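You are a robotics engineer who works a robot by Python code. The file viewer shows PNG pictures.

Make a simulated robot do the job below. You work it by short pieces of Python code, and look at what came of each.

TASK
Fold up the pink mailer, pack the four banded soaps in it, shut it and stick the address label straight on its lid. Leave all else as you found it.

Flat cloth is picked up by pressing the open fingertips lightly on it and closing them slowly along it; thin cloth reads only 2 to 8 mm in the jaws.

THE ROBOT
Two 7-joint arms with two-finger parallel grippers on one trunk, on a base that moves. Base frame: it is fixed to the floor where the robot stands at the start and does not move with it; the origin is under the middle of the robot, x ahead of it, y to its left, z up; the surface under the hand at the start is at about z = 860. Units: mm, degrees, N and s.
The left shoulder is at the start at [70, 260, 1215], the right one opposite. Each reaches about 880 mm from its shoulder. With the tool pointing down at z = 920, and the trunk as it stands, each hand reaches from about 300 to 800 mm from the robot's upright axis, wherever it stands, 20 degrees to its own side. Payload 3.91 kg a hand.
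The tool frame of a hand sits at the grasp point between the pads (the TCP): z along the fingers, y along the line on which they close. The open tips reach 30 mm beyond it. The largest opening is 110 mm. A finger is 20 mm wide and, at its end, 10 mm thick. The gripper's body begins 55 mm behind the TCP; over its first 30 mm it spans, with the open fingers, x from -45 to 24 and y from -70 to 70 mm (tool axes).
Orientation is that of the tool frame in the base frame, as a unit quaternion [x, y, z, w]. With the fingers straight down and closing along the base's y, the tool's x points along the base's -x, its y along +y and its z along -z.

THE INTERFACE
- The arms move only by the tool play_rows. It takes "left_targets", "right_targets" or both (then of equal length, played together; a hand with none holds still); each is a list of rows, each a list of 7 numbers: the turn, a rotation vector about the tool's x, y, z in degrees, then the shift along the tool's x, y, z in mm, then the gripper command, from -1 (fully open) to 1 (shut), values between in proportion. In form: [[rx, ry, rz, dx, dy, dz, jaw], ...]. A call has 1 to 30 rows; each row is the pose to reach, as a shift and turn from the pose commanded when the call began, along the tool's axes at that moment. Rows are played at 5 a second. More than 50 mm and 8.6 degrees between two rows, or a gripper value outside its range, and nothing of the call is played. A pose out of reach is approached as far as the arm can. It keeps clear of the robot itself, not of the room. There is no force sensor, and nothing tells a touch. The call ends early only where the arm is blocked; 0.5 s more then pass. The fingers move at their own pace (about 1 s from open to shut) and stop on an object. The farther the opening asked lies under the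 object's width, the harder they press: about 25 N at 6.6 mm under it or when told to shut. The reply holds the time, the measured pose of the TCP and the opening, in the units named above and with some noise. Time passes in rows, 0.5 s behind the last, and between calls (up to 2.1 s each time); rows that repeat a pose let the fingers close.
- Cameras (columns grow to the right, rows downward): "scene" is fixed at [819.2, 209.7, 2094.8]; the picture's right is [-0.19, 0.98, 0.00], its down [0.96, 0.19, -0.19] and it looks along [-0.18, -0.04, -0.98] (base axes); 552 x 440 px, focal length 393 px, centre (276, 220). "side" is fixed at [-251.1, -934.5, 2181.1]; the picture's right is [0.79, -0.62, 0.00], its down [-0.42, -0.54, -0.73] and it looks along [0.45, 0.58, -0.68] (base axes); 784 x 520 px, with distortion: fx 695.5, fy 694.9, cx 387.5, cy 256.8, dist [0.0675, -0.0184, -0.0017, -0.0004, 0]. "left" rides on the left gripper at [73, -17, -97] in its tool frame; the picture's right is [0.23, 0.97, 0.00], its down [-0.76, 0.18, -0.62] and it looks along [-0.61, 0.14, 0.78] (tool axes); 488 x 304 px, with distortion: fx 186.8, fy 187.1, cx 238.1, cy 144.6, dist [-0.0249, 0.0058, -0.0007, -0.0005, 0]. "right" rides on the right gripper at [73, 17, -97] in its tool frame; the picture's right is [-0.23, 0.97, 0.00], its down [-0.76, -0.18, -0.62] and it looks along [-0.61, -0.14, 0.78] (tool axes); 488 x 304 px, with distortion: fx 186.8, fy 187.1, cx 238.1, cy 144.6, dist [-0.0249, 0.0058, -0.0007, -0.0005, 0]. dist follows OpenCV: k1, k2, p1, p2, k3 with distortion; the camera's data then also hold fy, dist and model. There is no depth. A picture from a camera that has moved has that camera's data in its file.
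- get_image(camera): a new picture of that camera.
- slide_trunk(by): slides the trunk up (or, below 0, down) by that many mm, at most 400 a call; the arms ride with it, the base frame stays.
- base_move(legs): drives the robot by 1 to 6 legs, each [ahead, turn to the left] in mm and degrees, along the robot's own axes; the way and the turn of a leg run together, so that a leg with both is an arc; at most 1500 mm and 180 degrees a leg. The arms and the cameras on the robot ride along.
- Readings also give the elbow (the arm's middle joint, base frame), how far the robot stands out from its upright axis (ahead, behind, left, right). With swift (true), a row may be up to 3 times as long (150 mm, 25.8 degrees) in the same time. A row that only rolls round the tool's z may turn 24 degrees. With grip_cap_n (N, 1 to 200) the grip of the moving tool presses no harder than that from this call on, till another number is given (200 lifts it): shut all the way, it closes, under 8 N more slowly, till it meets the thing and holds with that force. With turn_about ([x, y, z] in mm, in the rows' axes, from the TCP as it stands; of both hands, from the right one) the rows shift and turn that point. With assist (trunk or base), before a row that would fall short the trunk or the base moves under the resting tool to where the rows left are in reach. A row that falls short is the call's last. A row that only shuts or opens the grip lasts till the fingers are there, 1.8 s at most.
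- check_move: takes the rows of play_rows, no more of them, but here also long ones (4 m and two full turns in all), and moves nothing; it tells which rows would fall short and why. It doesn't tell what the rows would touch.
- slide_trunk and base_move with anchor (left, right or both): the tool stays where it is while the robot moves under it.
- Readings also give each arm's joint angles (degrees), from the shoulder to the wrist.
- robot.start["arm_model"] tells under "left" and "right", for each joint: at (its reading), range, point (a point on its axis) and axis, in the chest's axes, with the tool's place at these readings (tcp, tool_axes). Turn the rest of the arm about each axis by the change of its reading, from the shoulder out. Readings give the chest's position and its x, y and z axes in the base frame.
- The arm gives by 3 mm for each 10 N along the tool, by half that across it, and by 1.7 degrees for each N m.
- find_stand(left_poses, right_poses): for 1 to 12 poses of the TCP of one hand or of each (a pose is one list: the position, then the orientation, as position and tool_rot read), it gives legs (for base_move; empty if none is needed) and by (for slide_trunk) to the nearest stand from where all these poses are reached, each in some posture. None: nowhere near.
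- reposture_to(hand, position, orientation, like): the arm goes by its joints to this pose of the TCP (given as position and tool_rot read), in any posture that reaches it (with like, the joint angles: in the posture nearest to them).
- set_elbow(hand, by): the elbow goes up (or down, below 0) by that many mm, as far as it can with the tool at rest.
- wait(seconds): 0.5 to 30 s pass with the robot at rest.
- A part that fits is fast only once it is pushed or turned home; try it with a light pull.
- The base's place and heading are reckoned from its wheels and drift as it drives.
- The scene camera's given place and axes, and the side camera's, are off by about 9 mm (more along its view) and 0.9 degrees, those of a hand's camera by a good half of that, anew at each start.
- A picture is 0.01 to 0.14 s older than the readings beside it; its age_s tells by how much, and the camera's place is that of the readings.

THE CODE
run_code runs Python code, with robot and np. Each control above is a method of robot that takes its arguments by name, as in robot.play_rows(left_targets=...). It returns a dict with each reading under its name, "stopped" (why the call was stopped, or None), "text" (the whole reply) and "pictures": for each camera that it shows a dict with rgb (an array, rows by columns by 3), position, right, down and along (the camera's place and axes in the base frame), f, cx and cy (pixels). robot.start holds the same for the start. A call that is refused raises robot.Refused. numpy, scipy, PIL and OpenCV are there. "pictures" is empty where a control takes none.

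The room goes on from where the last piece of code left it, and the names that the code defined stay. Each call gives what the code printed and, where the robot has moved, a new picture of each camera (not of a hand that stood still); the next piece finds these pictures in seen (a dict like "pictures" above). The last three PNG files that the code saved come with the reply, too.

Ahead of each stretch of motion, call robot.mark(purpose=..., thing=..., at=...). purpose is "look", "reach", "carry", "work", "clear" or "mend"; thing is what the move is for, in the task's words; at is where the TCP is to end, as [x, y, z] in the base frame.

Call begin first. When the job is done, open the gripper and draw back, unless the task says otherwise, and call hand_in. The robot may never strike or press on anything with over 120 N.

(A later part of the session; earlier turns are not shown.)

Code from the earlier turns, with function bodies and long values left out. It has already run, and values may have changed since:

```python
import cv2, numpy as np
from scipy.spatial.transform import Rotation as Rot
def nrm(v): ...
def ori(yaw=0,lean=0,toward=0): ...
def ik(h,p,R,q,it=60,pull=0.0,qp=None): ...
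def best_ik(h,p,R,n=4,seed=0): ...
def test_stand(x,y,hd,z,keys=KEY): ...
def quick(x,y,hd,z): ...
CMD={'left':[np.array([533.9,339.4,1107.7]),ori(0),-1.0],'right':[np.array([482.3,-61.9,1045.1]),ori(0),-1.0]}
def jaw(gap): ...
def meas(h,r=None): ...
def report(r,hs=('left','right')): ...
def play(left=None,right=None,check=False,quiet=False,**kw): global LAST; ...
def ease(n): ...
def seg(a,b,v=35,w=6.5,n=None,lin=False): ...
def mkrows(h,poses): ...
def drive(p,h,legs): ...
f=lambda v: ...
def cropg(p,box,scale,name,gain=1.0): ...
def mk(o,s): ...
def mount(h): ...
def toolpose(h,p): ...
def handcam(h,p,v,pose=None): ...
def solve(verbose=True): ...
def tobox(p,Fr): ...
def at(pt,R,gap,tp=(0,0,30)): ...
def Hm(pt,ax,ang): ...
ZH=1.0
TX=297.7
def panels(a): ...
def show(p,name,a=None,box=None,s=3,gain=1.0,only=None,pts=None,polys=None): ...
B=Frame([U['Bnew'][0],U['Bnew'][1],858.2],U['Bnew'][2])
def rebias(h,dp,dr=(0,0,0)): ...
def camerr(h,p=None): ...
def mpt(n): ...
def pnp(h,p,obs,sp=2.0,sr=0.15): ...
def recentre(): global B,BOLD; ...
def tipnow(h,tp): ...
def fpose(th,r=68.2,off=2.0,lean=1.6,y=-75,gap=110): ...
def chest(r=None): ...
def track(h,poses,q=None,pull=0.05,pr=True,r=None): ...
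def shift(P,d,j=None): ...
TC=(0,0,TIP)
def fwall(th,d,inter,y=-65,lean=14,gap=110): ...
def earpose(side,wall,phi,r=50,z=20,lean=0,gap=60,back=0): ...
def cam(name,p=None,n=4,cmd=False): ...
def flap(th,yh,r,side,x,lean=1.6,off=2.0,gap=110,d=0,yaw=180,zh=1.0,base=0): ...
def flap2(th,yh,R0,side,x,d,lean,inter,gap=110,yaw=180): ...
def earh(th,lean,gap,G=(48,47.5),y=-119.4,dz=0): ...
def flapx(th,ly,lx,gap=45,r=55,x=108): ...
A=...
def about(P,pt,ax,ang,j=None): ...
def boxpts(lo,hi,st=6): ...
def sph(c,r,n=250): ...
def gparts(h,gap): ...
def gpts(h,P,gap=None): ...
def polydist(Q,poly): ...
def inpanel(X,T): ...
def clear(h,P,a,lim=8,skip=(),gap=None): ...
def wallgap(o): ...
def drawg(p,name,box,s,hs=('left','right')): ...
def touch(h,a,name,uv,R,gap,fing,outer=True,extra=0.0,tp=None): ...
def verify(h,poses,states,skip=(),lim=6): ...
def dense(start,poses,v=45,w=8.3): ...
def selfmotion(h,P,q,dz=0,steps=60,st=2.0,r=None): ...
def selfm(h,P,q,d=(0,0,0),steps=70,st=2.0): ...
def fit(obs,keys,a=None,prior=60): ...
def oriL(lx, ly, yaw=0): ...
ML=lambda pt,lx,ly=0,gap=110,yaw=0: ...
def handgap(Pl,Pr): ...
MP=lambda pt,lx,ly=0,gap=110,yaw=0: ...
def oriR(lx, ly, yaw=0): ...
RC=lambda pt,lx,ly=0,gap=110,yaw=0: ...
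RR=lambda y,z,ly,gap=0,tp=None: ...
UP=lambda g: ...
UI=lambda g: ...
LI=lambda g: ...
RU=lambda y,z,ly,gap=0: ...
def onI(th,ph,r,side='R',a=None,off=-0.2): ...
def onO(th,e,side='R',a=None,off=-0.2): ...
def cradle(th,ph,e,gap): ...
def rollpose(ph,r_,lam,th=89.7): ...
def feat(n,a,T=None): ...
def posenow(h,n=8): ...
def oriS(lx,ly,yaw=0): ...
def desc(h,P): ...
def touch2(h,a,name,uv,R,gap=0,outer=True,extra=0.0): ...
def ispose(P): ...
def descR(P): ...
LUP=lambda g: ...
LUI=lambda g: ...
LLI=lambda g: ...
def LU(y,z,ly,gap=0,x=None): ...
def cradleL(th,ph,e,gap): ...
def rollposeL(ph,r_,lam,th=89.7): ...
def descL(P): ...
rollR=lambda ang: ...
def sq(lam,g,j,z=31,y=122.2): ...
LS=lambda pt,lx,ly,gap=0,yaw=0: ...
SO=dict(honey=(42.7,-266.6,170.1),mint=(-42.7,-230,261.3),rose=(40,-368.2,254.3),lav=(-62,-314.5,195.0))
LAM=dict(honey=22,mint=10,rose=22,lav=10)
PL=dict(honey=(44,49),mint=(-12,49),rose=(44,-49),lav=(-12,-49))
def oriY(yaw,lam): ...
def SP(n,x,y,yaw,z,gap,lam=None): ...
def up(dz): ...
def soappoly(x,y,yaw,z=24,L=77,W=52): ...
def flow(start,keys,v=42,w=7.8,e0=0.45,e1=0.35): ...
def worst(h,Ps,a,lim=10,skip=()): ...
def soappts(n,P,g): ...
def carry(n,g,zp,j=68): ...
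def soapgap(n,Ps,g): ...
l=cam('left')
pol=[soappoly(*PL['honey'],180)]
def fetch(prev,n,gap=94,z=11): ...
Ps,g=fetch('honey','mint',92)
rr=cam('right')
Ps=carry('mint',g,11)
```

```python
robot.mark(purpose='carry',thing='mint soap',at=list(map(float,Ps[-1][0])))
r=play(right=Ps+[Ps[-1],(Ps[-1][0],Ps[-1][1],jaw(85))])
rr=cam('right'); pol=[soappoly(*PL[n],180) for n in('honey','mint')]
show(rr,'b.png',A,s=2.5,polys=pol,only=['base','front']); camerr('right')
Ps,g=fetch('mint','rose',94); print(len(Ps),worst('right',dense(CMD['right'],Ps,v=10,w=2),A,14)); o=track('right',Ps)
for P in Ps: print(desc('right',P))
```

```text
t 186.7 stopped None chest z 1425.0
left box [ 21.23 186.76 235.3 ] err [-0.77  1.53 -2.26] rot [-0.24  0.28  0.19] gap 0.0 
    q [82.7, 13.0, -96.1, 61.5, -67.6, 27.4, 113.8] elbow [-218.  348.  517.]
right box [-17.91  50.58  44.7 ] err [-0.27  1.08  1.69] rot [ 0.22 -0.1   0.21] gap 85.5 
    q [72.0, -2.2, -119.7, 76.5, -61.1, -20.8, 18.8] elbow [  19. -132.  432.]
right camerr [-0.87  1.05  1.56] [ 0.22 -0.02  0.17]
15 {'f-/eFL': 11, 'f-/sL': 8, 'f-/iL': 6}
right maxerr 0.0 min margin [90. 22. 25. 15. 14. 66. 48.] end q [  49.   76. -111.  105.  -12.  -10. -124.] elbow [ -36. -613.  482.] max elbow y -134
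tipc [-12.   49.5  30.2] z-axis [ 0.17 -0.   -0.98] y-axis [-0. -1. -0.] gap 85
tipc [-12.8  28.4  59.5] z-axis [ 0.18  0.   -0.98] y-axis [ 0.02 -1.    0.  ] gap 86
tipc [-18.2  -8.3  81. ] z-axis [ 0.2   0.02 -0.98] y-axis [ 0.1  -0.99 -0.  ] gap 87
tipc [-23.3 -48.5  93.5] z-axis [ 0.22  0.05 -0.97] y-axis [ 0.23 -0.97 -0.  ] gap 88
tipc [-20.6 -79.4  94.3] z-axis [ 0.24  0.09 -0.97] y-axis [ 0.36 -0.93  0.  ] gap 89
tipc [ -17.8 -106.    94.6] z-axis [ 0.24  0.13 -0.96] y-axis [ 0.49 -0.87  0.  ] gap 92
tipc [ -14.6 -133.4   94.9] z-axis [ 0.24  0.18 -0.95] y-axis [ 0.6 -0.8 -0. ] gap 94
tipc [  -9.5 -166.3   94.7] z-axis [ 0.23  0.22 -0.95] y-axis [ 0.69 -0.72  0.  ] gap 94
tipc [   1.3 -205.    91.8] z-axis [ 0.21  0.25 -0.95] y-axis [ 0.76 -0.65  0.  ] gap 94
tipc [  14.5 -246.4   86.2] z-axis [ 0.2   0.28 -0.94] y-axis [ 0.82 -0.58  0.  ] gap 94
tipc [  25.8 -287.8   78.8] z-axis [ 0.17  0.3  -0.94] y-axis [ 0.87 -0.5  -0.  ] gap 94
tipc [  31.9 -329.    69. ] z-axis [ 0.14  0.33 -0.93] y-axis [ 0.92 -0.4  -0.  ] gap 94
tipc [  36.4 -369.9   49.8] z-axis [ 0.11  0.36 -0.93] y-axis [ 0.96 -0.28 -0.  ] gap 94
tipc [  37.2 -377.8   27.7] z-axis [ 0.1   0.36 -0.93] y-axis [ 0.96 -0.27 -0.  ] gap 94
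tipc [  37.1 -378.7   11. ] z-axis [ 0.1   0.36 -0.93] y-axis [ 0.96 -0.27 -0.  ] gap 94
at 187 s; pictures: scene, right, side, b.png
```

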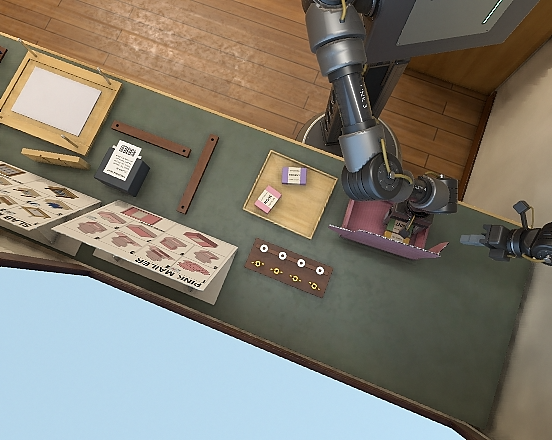

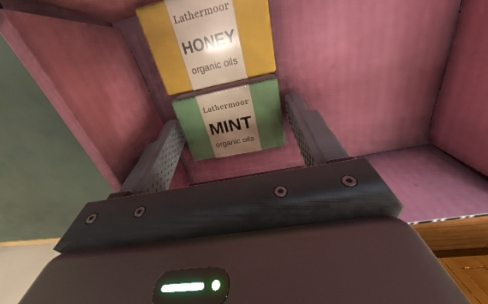

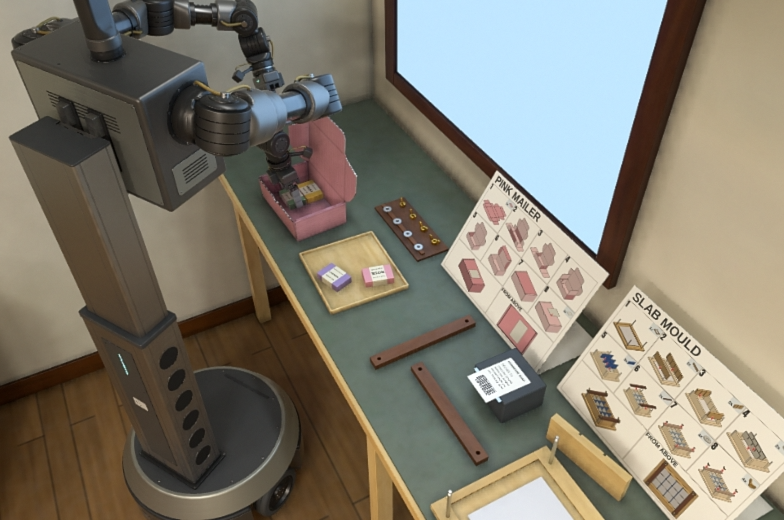

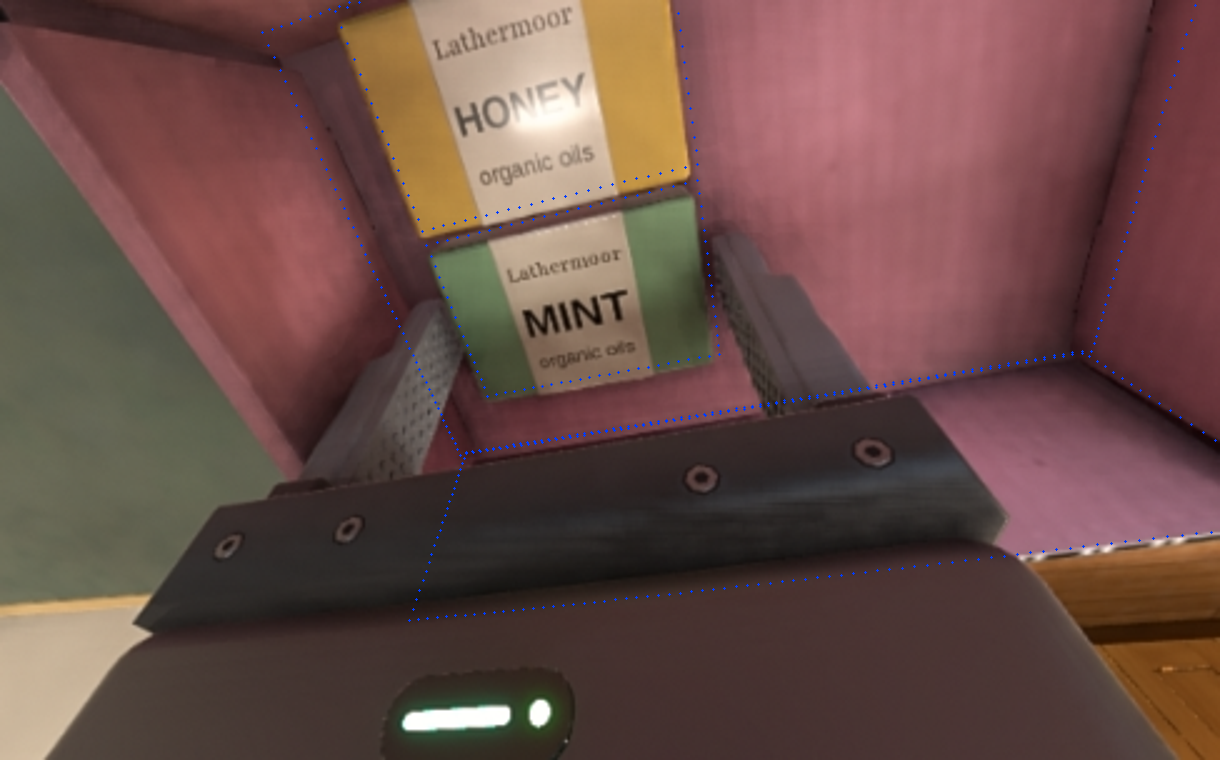

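```python
SO['rose']=(38.3,-369.7,254.3)
Ps,g=fetch('mint','rose',88,12.5)
play(right=Ps,check=True)
robot.mark(purpose='reach',thing='rose soap',at=list(map(float,g[0])))
r=play(right=Ps+[(g[0],g[1],jaw(68))])
rr=cam('right'); show(rr,'b.png',None,s=2.5,polys=[soappoly(*SO[n]) for n in('rose','lav')]); camerr('right')
PL['rose']=(44,-48.5)
Ps=carry('rose',g,11.5); print(len(Ps),worst('right',[(p,R,jaw(77)) for p,R,_ in dense(CMD['right'],Ps,v=10,w=2)],A,15),soapgap('rose',Ps,g)); o=track('right',Ps)
```

```text
every row is in reach
t 190.6 stopped None chest z 1421.4
left box [ 21.55 186.7  235.2 ] err [-0.45  1.48 -2.36] rot [-0.24  0.28  0.19] gap 0.0 
    q [82.8, 13.0, -96.0, 61.6, -67.7, 27.4, 113.9] elbow [-214.  351.  515.]
right box [  31.91 -389.04   41.3 ] err [-0.66  1.04 -1.33] rot [-0.03  0.04  0.34] gap 78.1 
    q [57.5, 75.7, -121.4, 105.3, -8.9, -10.1, -122.7] elbow [ -28. -604.  486.]
right camerr [-0.14  0.07 -0.54] [-0.04  0.06  0.32]
16 {'f+/sR': 12, 'f+/iR': 10, 'body/sR': 13, 'body/iR': 14, 'f+/base': 6, 'c+/sR': 12, 'c+/iR': 12, 'f-/base': 6} {'back': 6, 'oR': 18, 'sR': 15, 'iR': 16}
right maxerr 0.0 min margin [89. 31. 24. 14.  5. 61. 50.] end q [  71.   10. -121.   92.  -65.  -41.   24.] elbow [  51. -204.  423.] max elbow y -186
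at 191 s; pictures: scene, right, side, b.png
```

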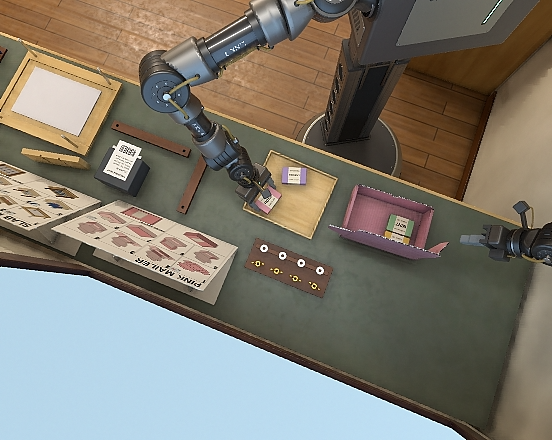

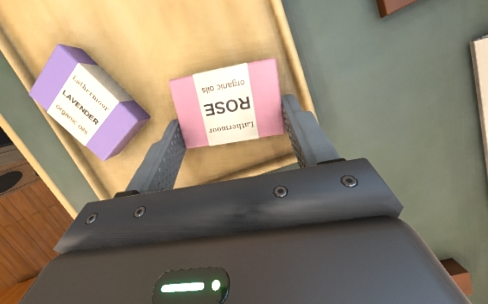

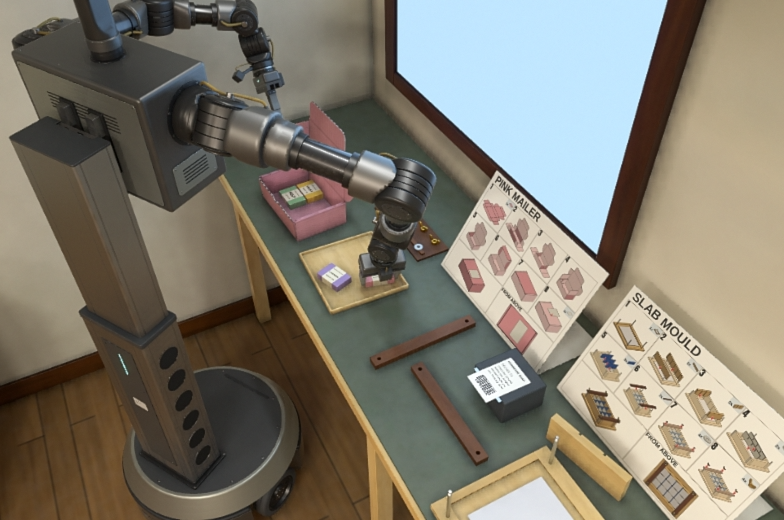

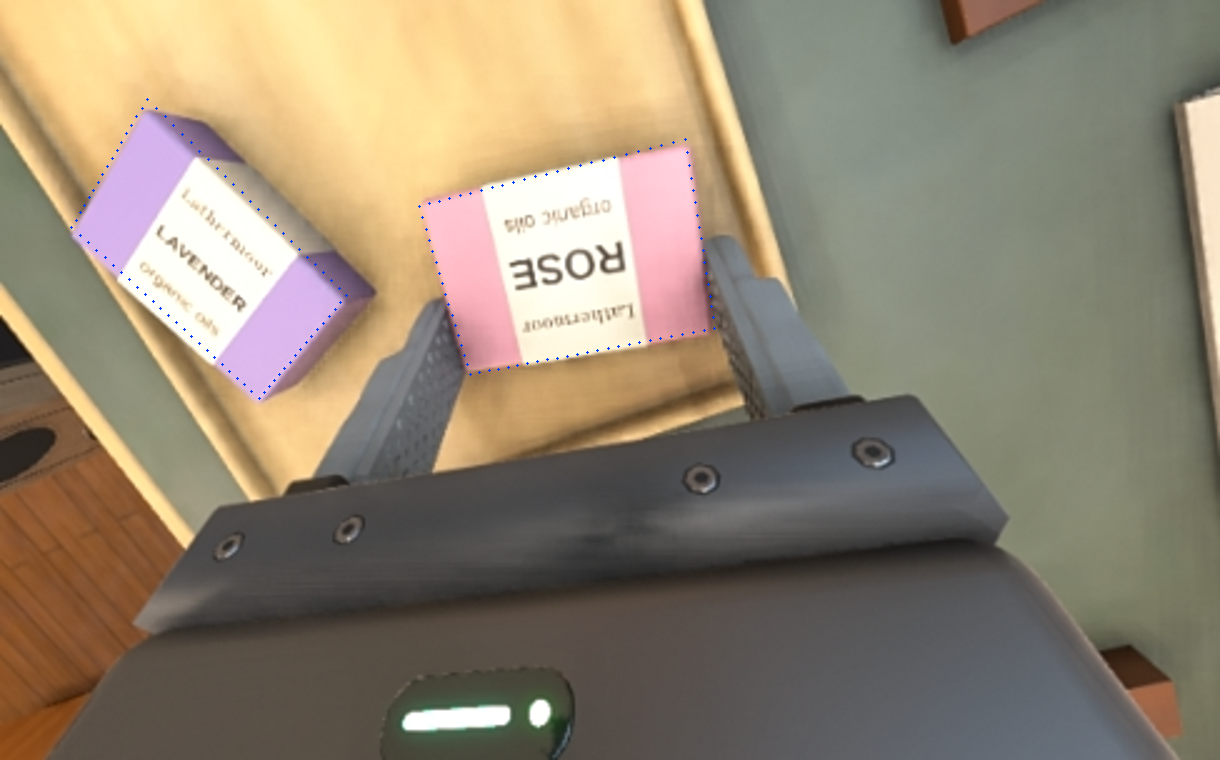

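```python
Ps=carry('rose',g,10.8)
c=play(right=Ps,check=True)
assert 'every row' in c['text']
robot.mark(purpose='carry',thing='rose soap',at=list(map(float,Ps[-1][0])))
r=play(right=Ps+[Ps[-1],(Ps[-1][0],Ps[-1][1],jaw(85))])
rr=cam('right'); pol=[soappoly(*PL[n],180) for n in('honey','mint','rose')]
show(rr,'b.png',A,s=2.5,polys=pol,only=['base','front']); camerr('right')
Ps,g=fetch('rose','lav',94); print(len(Ps),worst('right',dense(CMD['right'],Ps,v=10,w=2),A,14)); o=track('right',Ps)
for P in Ps: print(desc('right',P))
c=play(right=Ps,check=True)
```

```text
every row is in reach
t 194.5 stopped None chest z 1421.1
left box [ 21.45 186.69 235.3 ] err [-0.55  1.46 -2.26] rot [-0.24  0.28  0.19] gap 0.0 
    q [82.9, 13.0, -96.0, 61.6, -67.8, 27.5, 114.0] elbow [-216.  349.  514.]
right box [ 23.36 -47.48  40.2 ] err [ 0.54  1.02 -0.73] rot [-0.13 -0.09  0.17] gap 84.8 
    q [70.7, 9.6, -122.1, 92.0, -64.7, -40.8, 24.2] elbow [  50. -201.  424.]
right camerr [ 0.05  1.29 -0.27] [-0.05 -0.13  0.13]
11 {'f+/eBR': 12, 'f+/sR': 4, 'f+/iR': 2, 'f+/oR': 10}
right maxerr 0.0 min margin [ 90.  32.  22.  11.   7.  64. 132.] end q [  54.   58. -114.  124.  -43.  -51.  -28.] elbow [  21. -520.  420.] max elbow y -192
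tipc [ 32.3 -48.5  29.4] z-axis [ 0.37 -0.   -0.93] y-axis [-0. -1. -0.] gap 85
tipc [ 12.7 -49.8  59. ] z-axis [ 0.36  0.   -0.93] y-axis [-0. -1. -0.] gap 85
tipc [ -0.7 -64.7  91.5] z-axis [ 0.31  0.01 -0.95] y-axis [ 0.03 -1.    0.  ] gap 87
tipc [ -17.3 -100.1   94.2] z-axis [ 0.26  0.02 -0.97] y-axis [ 0.08 -1.    0.  ] gap 91
tipc [ -32.2 -144.2   95. ] z-axis [ 0.21  0.03 -0.98] y-axis [ 0.14 -0.99  0.  ] gap 94
tipc [ -40.3 -184.9   91.8] z-axis [ 0.18  0.03 -0.98] y-axis [ 0.17 -0.98 -0.  ] gap 94
tipc [ -45.7 -226.1   82.5] z-axis [ 0.16  0.03 -0.99] y-axis [ 0.2  -0.98 -0.  ] gap 94
tipc [ -52.3 -265.9   70.3] z-axis [ 0.14  0.03 -0.99] y-axis [ 0.23 -0.97 -0.  ] gap 94
tipc [ -61.5 -306.    49.8] z-axis [ 0.12  0.03 -0.99] y-axis [ 0.26 -0.97 -0.  ] gap 94
tipc [ -62.5 -313.7   27.2] z-axis [ 0.12  0.03 -0.99] y-axis [ 0.26 -0.97 -0.  ] gap 94
tipc [ -62.5 -314.5   11. ] z-axis [ 0.12  0.03 -0.99] y-axis [ 0.26 -0.97 -0.  ] gap 94
every row is in reach
at 195 s; pictures: scene, right, side, b.png
```

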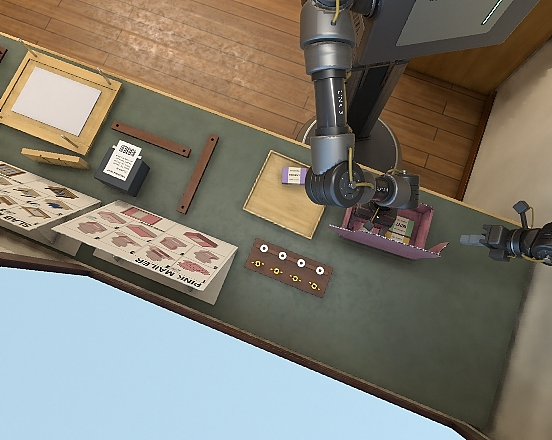

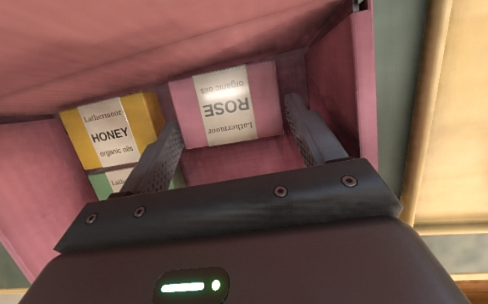

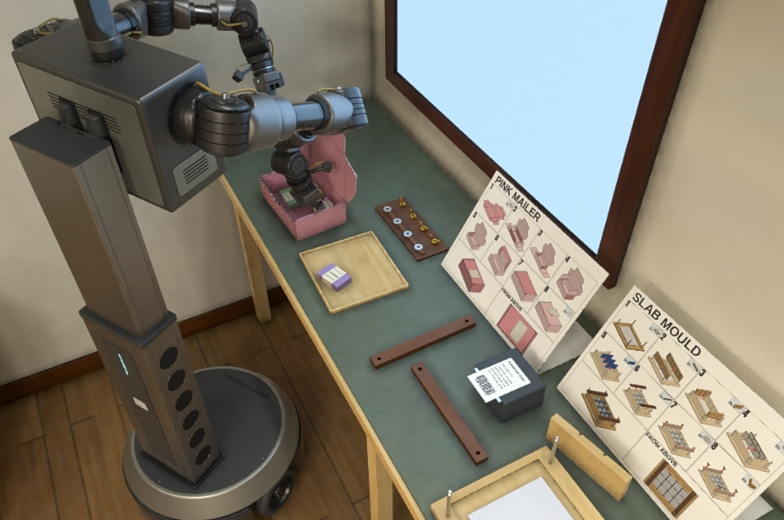

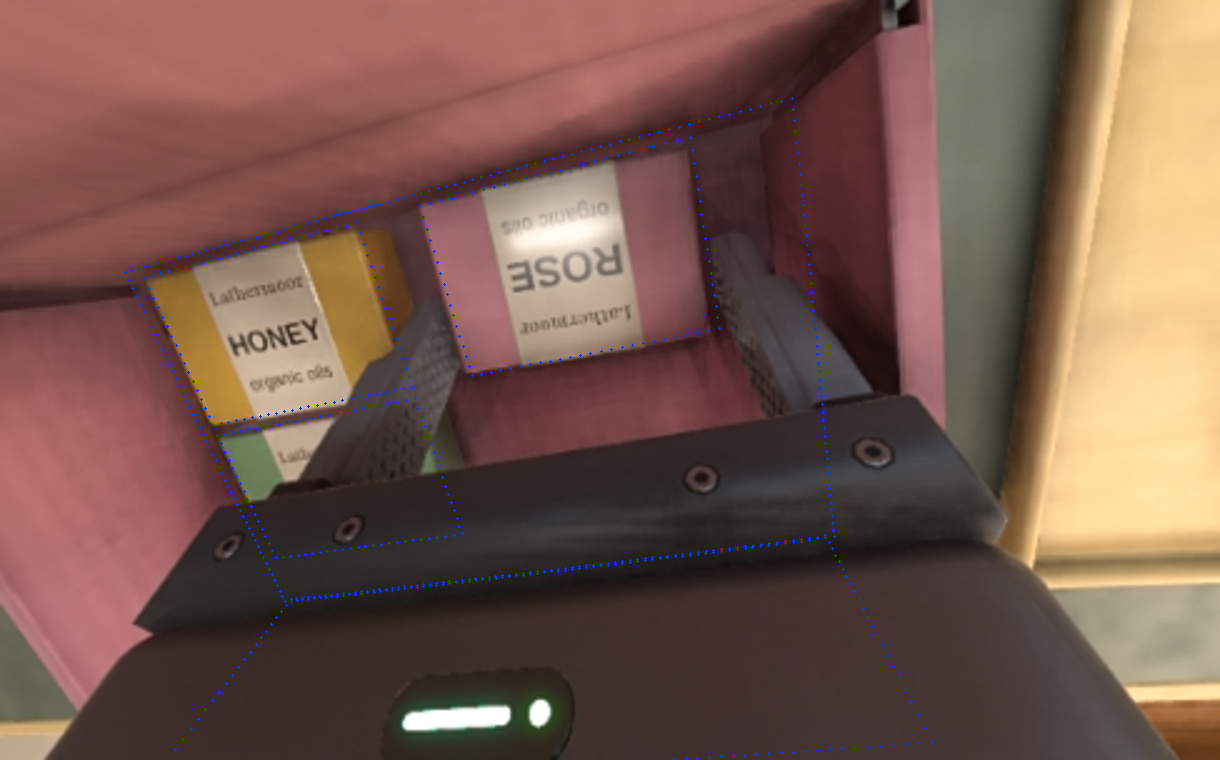

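```python
C=tuple(CMD['right']); g=SP('lav',*SO['lav'],11,94)
keys=[shift(C,(-3,0,20)),at((16,-47,60),oriY(180,21),85,TC),at((2,-52,90),oriY(181,19),85,TC),at((-16,-95,101),oriY(184,15),89,TC),at((-36,-165,96),oriY(188,12),94,TC),at((-52,-262,72),oriY(193,8),94,TC),shift(g,(0,3,30)),g]
Ps=flow(C,keys); w=worst('right',dense(C,Ps,v=10,w=2),A,14); print(len(Ps),w); assert min(w.values())>=5
robot.mark(purpose='reach',thing='lavender soap',at=list(map(float,g[0])))
r=play(right=Ps+[(g[0],g[1],jaw(68))])
rr=cam('right'); show(rr,'b.png',None,s=2.5,polys=[soappoly(*SO['lav'])]); camerr('right')
PL['lav']=(-13,-49)
Ps=carry('lav',g,10.5); print(len(Ps),worst('right',[(p,R,jaw(77)) for p,R,_ in dense(CMD['right'],Ps,v=10,w=2)],A,15),soapgap('lav',Ps,g)); o=track('right',Ps)
```

```text
11 {'f+/eBR': 12, 'f+/sR': 9, 'f+/iR': 7}
t 197.8 stopped None chest z 1423.1
left box [ 21.47 186.49 235.3 ] err [-0.53  1.26 -2.26] rot [-0.24  0.28  0.19] gap 0.0 
    q [82.7, 13.0, -96.1, 61.5, -67.7, 27.4, 113.8] elbow [-216.  351.  517.]
right box [ -67.76 -316.16   40.5 ] err [-1.43 -0.63 -2.76] rot [-0.09 -0.03  0.14] gap 77.4 
    q [59.1, 55.8, -123.2, 123.2, -37.8, -50.3, -27.7] elbow [  32. -504.  431.]
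right camerr [-0.08 -1.46 -0.77] [-0.   -0.05  0.08]
12 {'f+/sR': 12, 'f+/iR': 10, 'f+/base': 8, 'f-/base': 8} {'oR': 19, 'sR': 14, 'iR': 14}
right maxerr 0.0 min margin [ 90.  37.  26.  12.  12.  64. 142.] end q [  69.   14. -116.   94.  -63.  -29.   18.] elbow [  59. -227.  421.] max elbow y -224
at 198 s; pictures: scene, right, side, b.png
```

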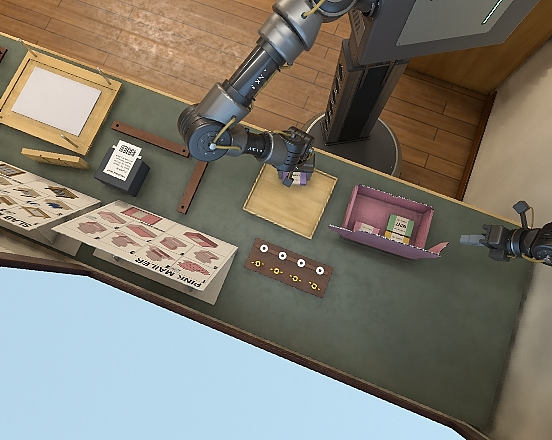

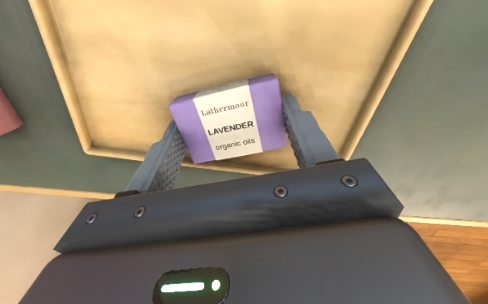

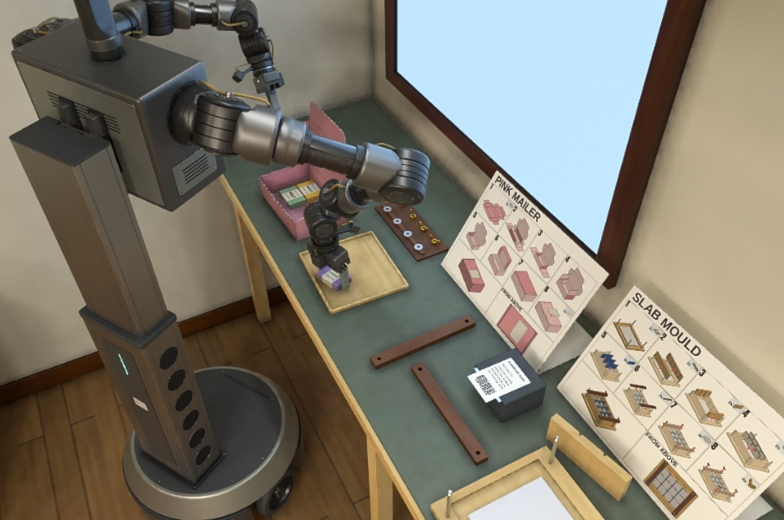

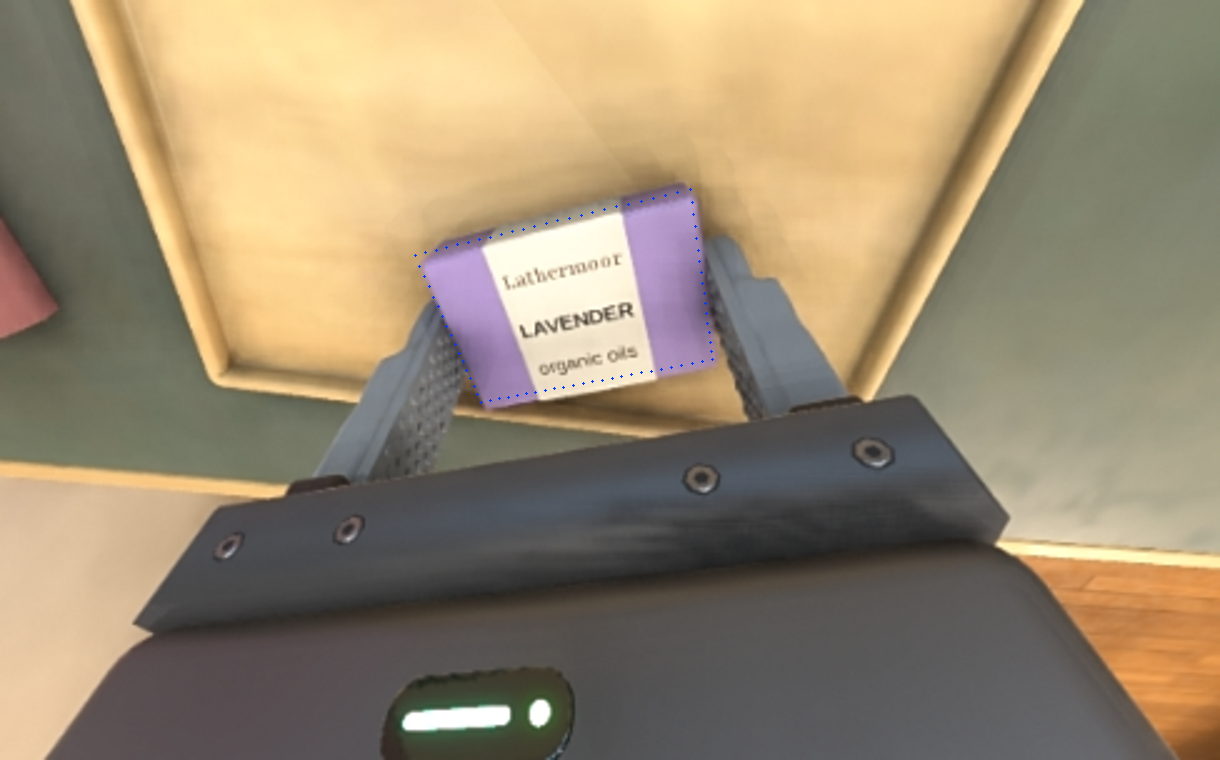

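```python
PL['lav']=(-12.3,-48.5)
Ps=carry('lav',g,9.6)
robot.mark(purpose='carry',thing='lavender soap',at=list(map(float,Ps[-1][0])))
r=play(right=Ps+[Ps[-1],(Ps[-1][0],Ps[-1][1],jaw(85))])
rr=cam('right'); l=cam('left'); pol=[soappoly(*PL[n],180) for n in PL]
show(rr,'b.png',A,s=2.5,polys=pol,only=['base','front']); show(l,'c.png',A,s=2.5,only=['base','lid','tuck','dL','dR','back']); camerr('right')
sd=cam('side',n=10); cropg(sd,(430,160,620,380),5,'a.png')
```

```text
t 200.9 stopped None chest z 1421.7
left box [ 21.33 186.77 235.3 ] err [-0.67  1.55 -2.26] rot [-0.24  0.28  0.19] gap 0.0 
    q [82.8, 13.0, -96.0, 61.6, -67.8, 27.5, 113.9] elbow [-216.  349.  513.]
right box [-18.7  -47.76  43.9 ] err [-2.44  0.74  2.04] rot [0.24 0.01 0.22] gap 85.3 
    q [71.1, 13.0, -118.4, 94.9, -61.0, -27.7, 19.3] elbow [  59. -220.  427.]
right camerr [-1.44 -0.79  2.19] [ 0.07 -0.01  0.24]
at 201 s; pictures: scene, right, side, b.png, c.png, a.png
```

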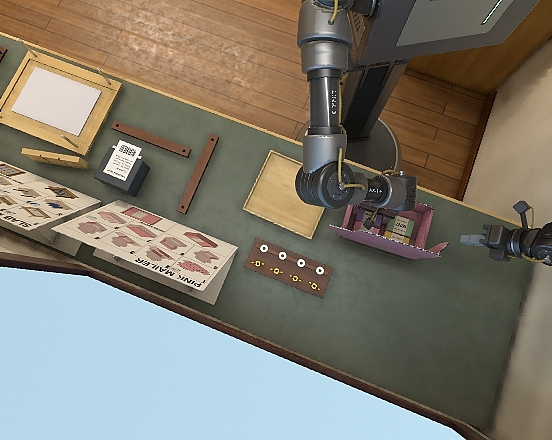

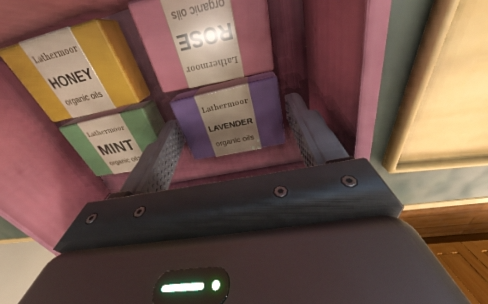

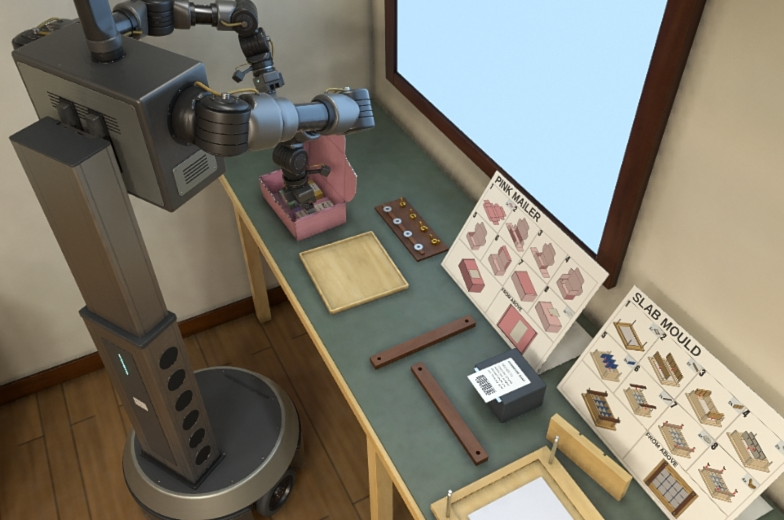

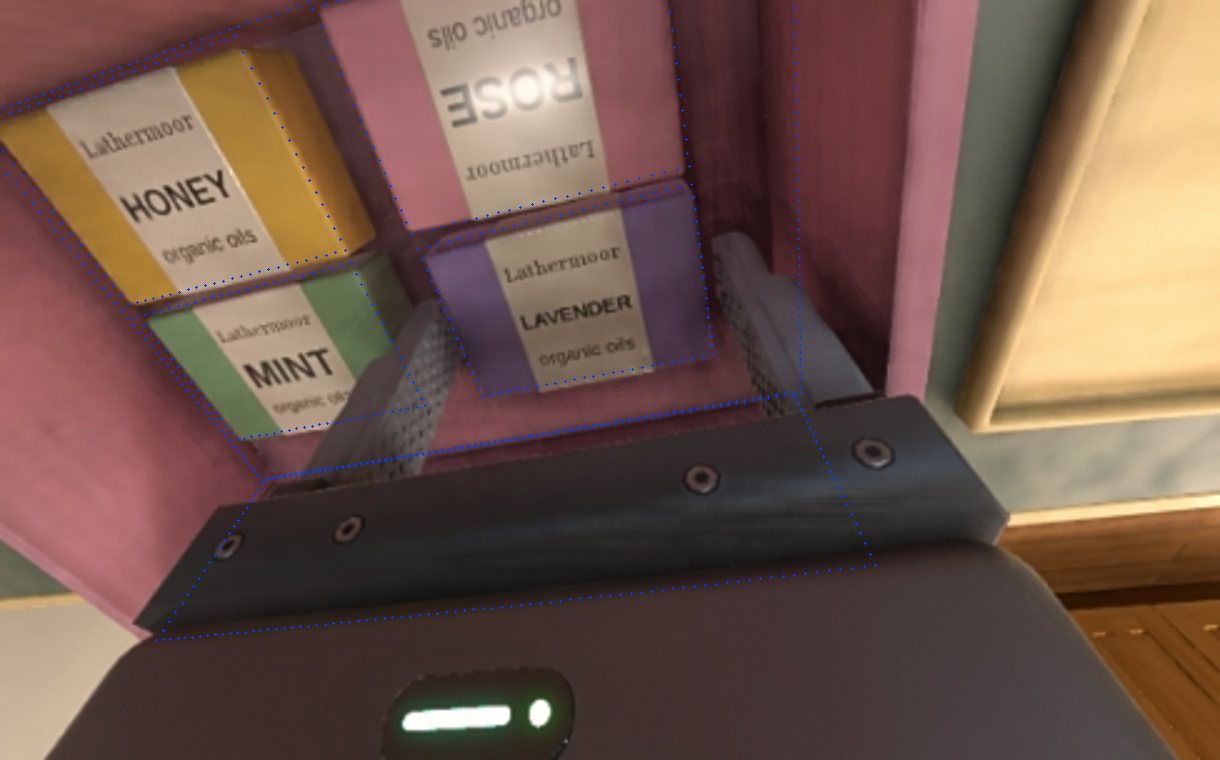

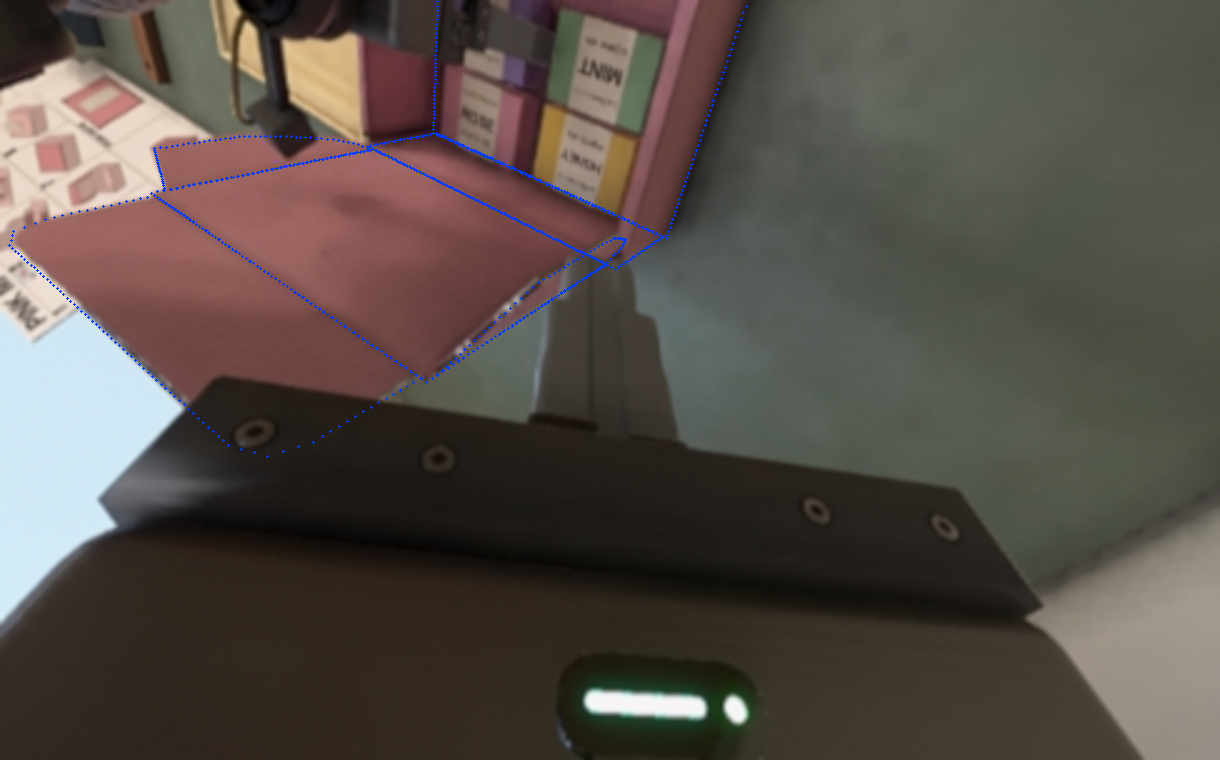

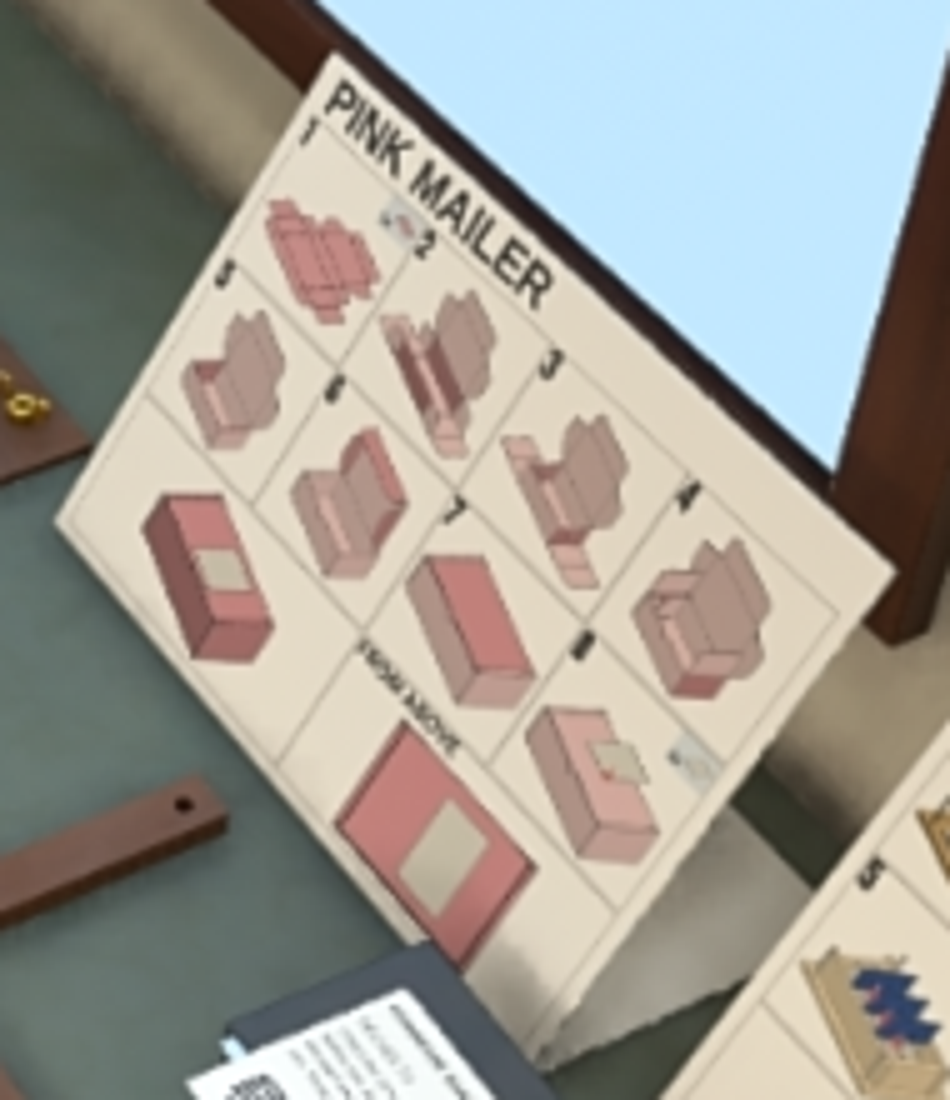

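```python
sc=cam('scene',n=10); l=cam('left',n=6); sd=cam('side',n=8)
show(sc,'a.png',A,box=(320,190,470,280),s=7,gain=1.2,only=['lid','tuck','dL','dR','back','front'])
show(sd,'b.png',A,box=(250,90,380,250),s=6,gain=1.2,only=['lid','tuck','dL','dR','back','front'])
def Rz_(z,x):
    z=np.array(z,float); z/=np.linalg.norm(z); x=np.array(x,float); x-=z*(x@z); x/=np.linalg.norm(x); return np.c_[x,np.cross(z,x),z]
def onP(a,name,uv,Rl,gap,tp=TC,off=ZH):
    T=panels(a)[0][name]; return at((T@np.array([uv[0],uv[1],off,1]))[:3],T[:3,:3]@Rl,gap,tp)
for camdown in(1,-1):
  for pit in(0,15,30):
    p=np.radians(pit); Rl=Rz_((-np.sin(p),np.cos(p),0),(-camdown,0,0))
    Ts=[onP({**A,'tuck':t},'tuck',(TX+42,-86),Rl,0) for t in np.arange(0,126,8.3)]
    pre=shift(Ts[0],(0,-45,10))
    print('camdown',camdown,'pitch',pit,end=' ')
    o=track('right',dense(CMD['right'],[shift(tuple(CMD['right']),(0,0,90)),pre]+Ts,v=20,w=4))
    print('     start q',np.round(o[-len(dense(pre,Ts,v=20,w=4))][0]),clear('right',Ts[-1],{**A,'tuck':124.5},lim=15))
```

```text
camdown 1 pitch 0 right maxerr 0.0 min margin [ 89.  37.  30.  33.  13.  82. 103.] end q [ 33.  58. -84.  99.  22.  30. -69.] elbow [ -24. -546.  376.] max elbow y -222
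     start q [ 32.  66. -73. 104.  14.  32.  61.] ['body/dR:3', 'f+/tuck:0', 'c+/dR:14', 'f-/tuck:0']
camdown 1 pitch 15 right maxerr 0.0 min margin [ 89.  37.  30.  25.  13.  88. 101.] end q [ 23.  54. -82. 100.  38.  24. -71.] elbow [ -54. -541.  338.] max elbow y -222
     start q [ 46.  71. -79. 111.  -2.  20.  63.] ['body/dR:6', 'f+/tuck:0', 'f-/tuck:0']
camdown 1 pitch 30 right maxerr 0.0 min margin [81. 37. 30. 15. 13. 88. 98.] end q [ 15.  47. -78.  99.  52.  21. -74.] elbow [ -90. -521.  292.] max elbow y -222
     start q [ 60.  71. -82. 115. -21.  11.  68.] ['f+/tuck:0', 'f-/tuck:0']
camdown -1 pitch 0 right maxerr 198.9 min margin [88. 37.  0. 15.  0. 59.  0.] end q [  56.   29. -147.   36.   84.   27. -172.] elbow [  38. -358.  353.] max elbow y -222
     start q [  43.   67.  -89.  103.   22.   31. -116.] ['body/dR:3', 'motor/dR:5', 'f+/tuck:0', 'f-/tuck:0', 'c-/dR:14']
camdown -1 pitch 15 right maxerr 574.0 min margin [ 7.  0.  0.  0.  0. 65.  0.] end q [ 163.  147. -147.  144.  -84.  -35. -172.] elbow [-233. -559.  262.] max elbow y -222
     start q [  54.   71.  -89.  111.    2.   20. -116.] ['body/dR:6', 'motor/dR:14', 'f+/tuck:0', 'f-/tuck:0']
camdown -1 pitch 30 right maxerr 1044.0 min margin [10.  0.  0.  0.  0. 24.  0.] end q [  26.   18.  147.    2.   84.  -89. -172.] elbow [ -97. -386.  233.] max elbow y -61
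     start q [  66.   71.  -91.  115.  -18.   11. -111.] ['f+/tuck:0', 'f-/tuck:0']
at 201 s; pictures: a.png, b.png
```

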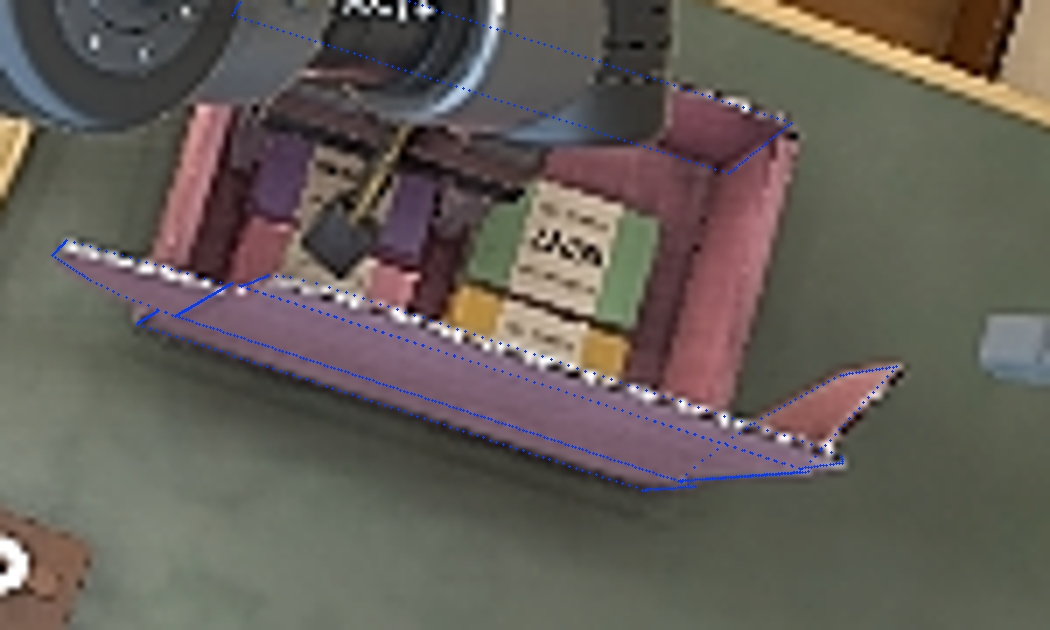

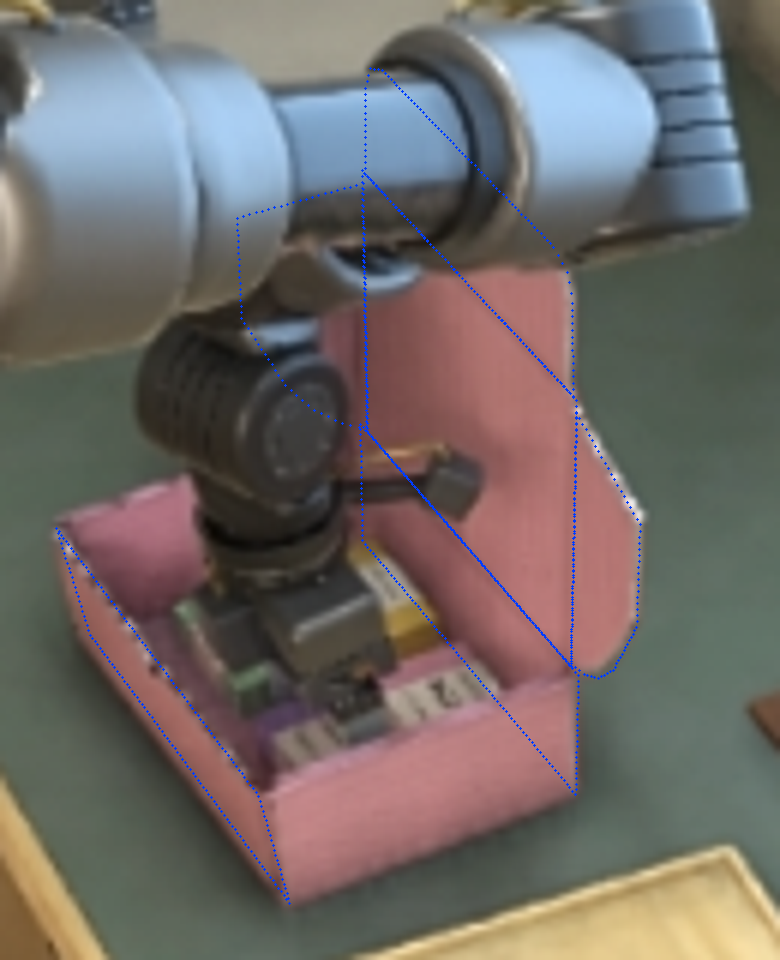

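```python
A.update(back=85.3)
from scipy.spatial.transform import Slerp
def slerpR(R0,R1,f): return Rot.from_rotvec(Rot.from_matrix(R1@R0.T).as_rotvec()*f).as_matrix()@R0
RlT=Rz_((0,1,0),(-1,0,0))
TK=lambda t,gap=-1,y=-86,a=None: onP({**(a or A),'tuck':t},'tuck',(TX+43,y),RlT,gap)
C=tuple(CMD['right']); Ra_=B.R.T@C[1]; Pre=TK(0,30,-122); Rb_=B.R.T@Pre[1]; print(desc('right',Pre))
keys=[shift(C,(0,0,22)),at((-13,-47,60),Ra_,85,TC),at((-13,-50,90),slerpR(Ra_,Rb_,0.03),80,TC),at((-6,-110,150),slerpR(Ra_,Rb_,0.27),55,TC),at((28,-160,218),slerpR(Ra_,Rb_,0.6),36,TC),at((80,-152,258),slerpR(Ra_,Rb_,0.9),30,TC),Pre]
PsR=flow(C,keys); print(len(PsR),worst('right',dense(C,PsR,v=10,w=2),A,20)); o=track('right',PsR)
CL=tuple(CMD['left'])
HL=LS((-35,117.6,44),0,0,30)
keys=[LS((-12,158,160),0,22,14),LS((-32,127,108),0,7,30),LS((-35,118,80),0,1,30),HL]
PsL=flow(CL,keys,v=30,w=5); print(len(PsL),worst('left',dense(CL,PsL,v=10,w=2),A,20)); o=track('left',PsL); print(wallgap(o))
PsL=[CL]*2+PsL
print(min(handgap(a,b) for a,b in zip(PsL,PsR)))
c=play(left=PsL,right=PsR,check=True)
```

```text
tipc [  98.3 -122.   264.1] z-axis [0. 1. 0.] y-axis [-1.    0.    0.08] gap 30
19 {'f+/base': 17, 'f+/eFR': 12, 'f+/eBR': 18, 'f+/oR': 15, 'f+/sR': 9, 'f+/iR': 7, 'f-/base': 17, 'cam/tuck': 12}
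right maxerr 0.0 min margin [ 90.  37.  30.  25.  16.  79. 109.] end q [ 39.  67. -83. 103.  20.  33.  63.] elbow [ -19. -577.  428.] max elbow y -223
9 {'f+/eFL': 13, 'f+/oL': 10, 'f+/sL': 12, 'f-/eFL': 14, 'f-/oL': 17, 'f-/sL': 11, 'f-/iL': 9, 'f+/iL': 18}
left maxerr 0.0 min margin [88. 23. 39. 64. 15. 91. 35.] end q [  72.   -0. -108.   70.  -67.  -11.  133.] elbow [-189.  265.  438.] max elbow y 359
[69, 143, 157]
(152, 'f-', 'body')
every row is in reach
at 201 s; pictures: scene, side
```

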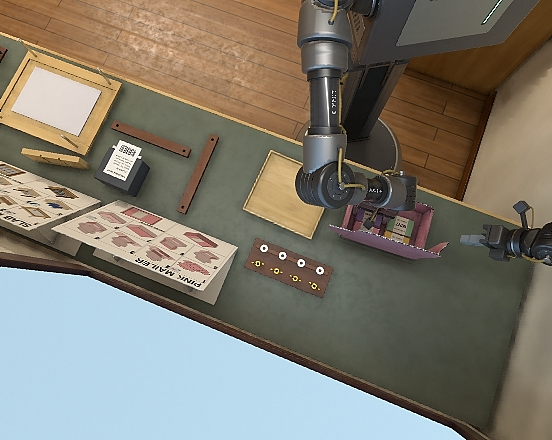

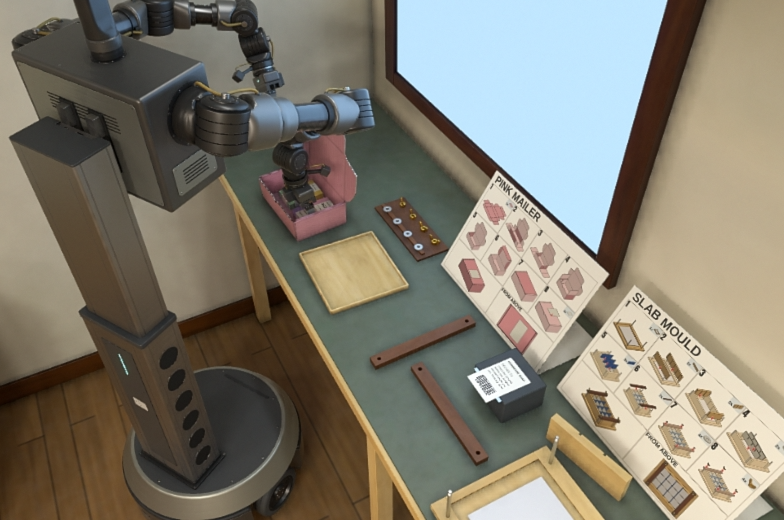

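```python
keys=[shift(C,(0,0,22)),at((-14,-47,60),Ra_,85,TC),at((-16,-50,90),slerpR(Ra_,Rb_,0.03),80,TC),at((-18,-116,146),slerpR(Ra_,Rb_,0.27),55,TC),at((22,-168,214),slerpR(Ra_,Rb_,0.6),36,TC),at((80,-155,258),slerpR(Ra_,Rb_,0.9),30,TC),Pre]
PsR=flow(C,keys); w=worst('right',dense(C,PsR,v=10,w=2),A,20); print(len(PsR),w); assert min(w.values())>=6
HLs=(HL[0],HL[1],1.0)
PsL2=[CL]*2+PsL+[(HL[0],HL[1],jaw(16)),HLs,HLs,shift(HLs,(0,0,-3)),shift(HLs,(0,0,-6))]
print(len(PsL2))
robot.mark(purpose='reach',thing='tuck flap of the pink mailer (left hand: its left wall, to steady it)',at=list(map(float,Pre[0])))
r=play(left=PsL2,right=PsR)
sc=cam('scene'); l=cam('left'); rr=cam('right')
show(sc,'a.png',A,box=(290,160,470,290),s=6,gain=1.2)
show(rr,'b.png',A,s=2.5); show(l,'c.png',A,s=2.5); camerr('right'); camerr('left')
```

```text
19 {'f+/base': 17, 'f+/eFR': 12, 'f+/eBR': 18, 'f+/oR': 15, 'f+/sR': 9, 'f+/iR': 7, 'f-/base': 17, 'cam/tuck': 18}
18
t 205.9 stopped None chest z 1420.8
left box [-36.41 118.38  75.  ] err [-1.41  0.78  4.5 ] rot [0.11 0.12 0.22] gap 8.9 
    q [71.5, -0.5, -107.6, 69.5, -67.5, -11.4, 132.9] elbow [-191.  262.  433.]
right box [  98.1  -156.03  263.9 ] err [-0.23 -1.53 -0.21] rot [0.25 0.14 0.32] gap 30.6 
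    q [44.0, 66.7, -91.0, 101.8, 24.4, 32.8, 65.4] elbow [ -12. -570.  439.]
right camerr [ 0.37 -1.13 -0.5 ] [0.3  0.16 0.09]
left camerr [-2.14  0.26  5.8 ] [ 0.17 -0.04  0.15]
at 206 s; pictures: scene, right, left, side, a.png, b.png, c.png
```

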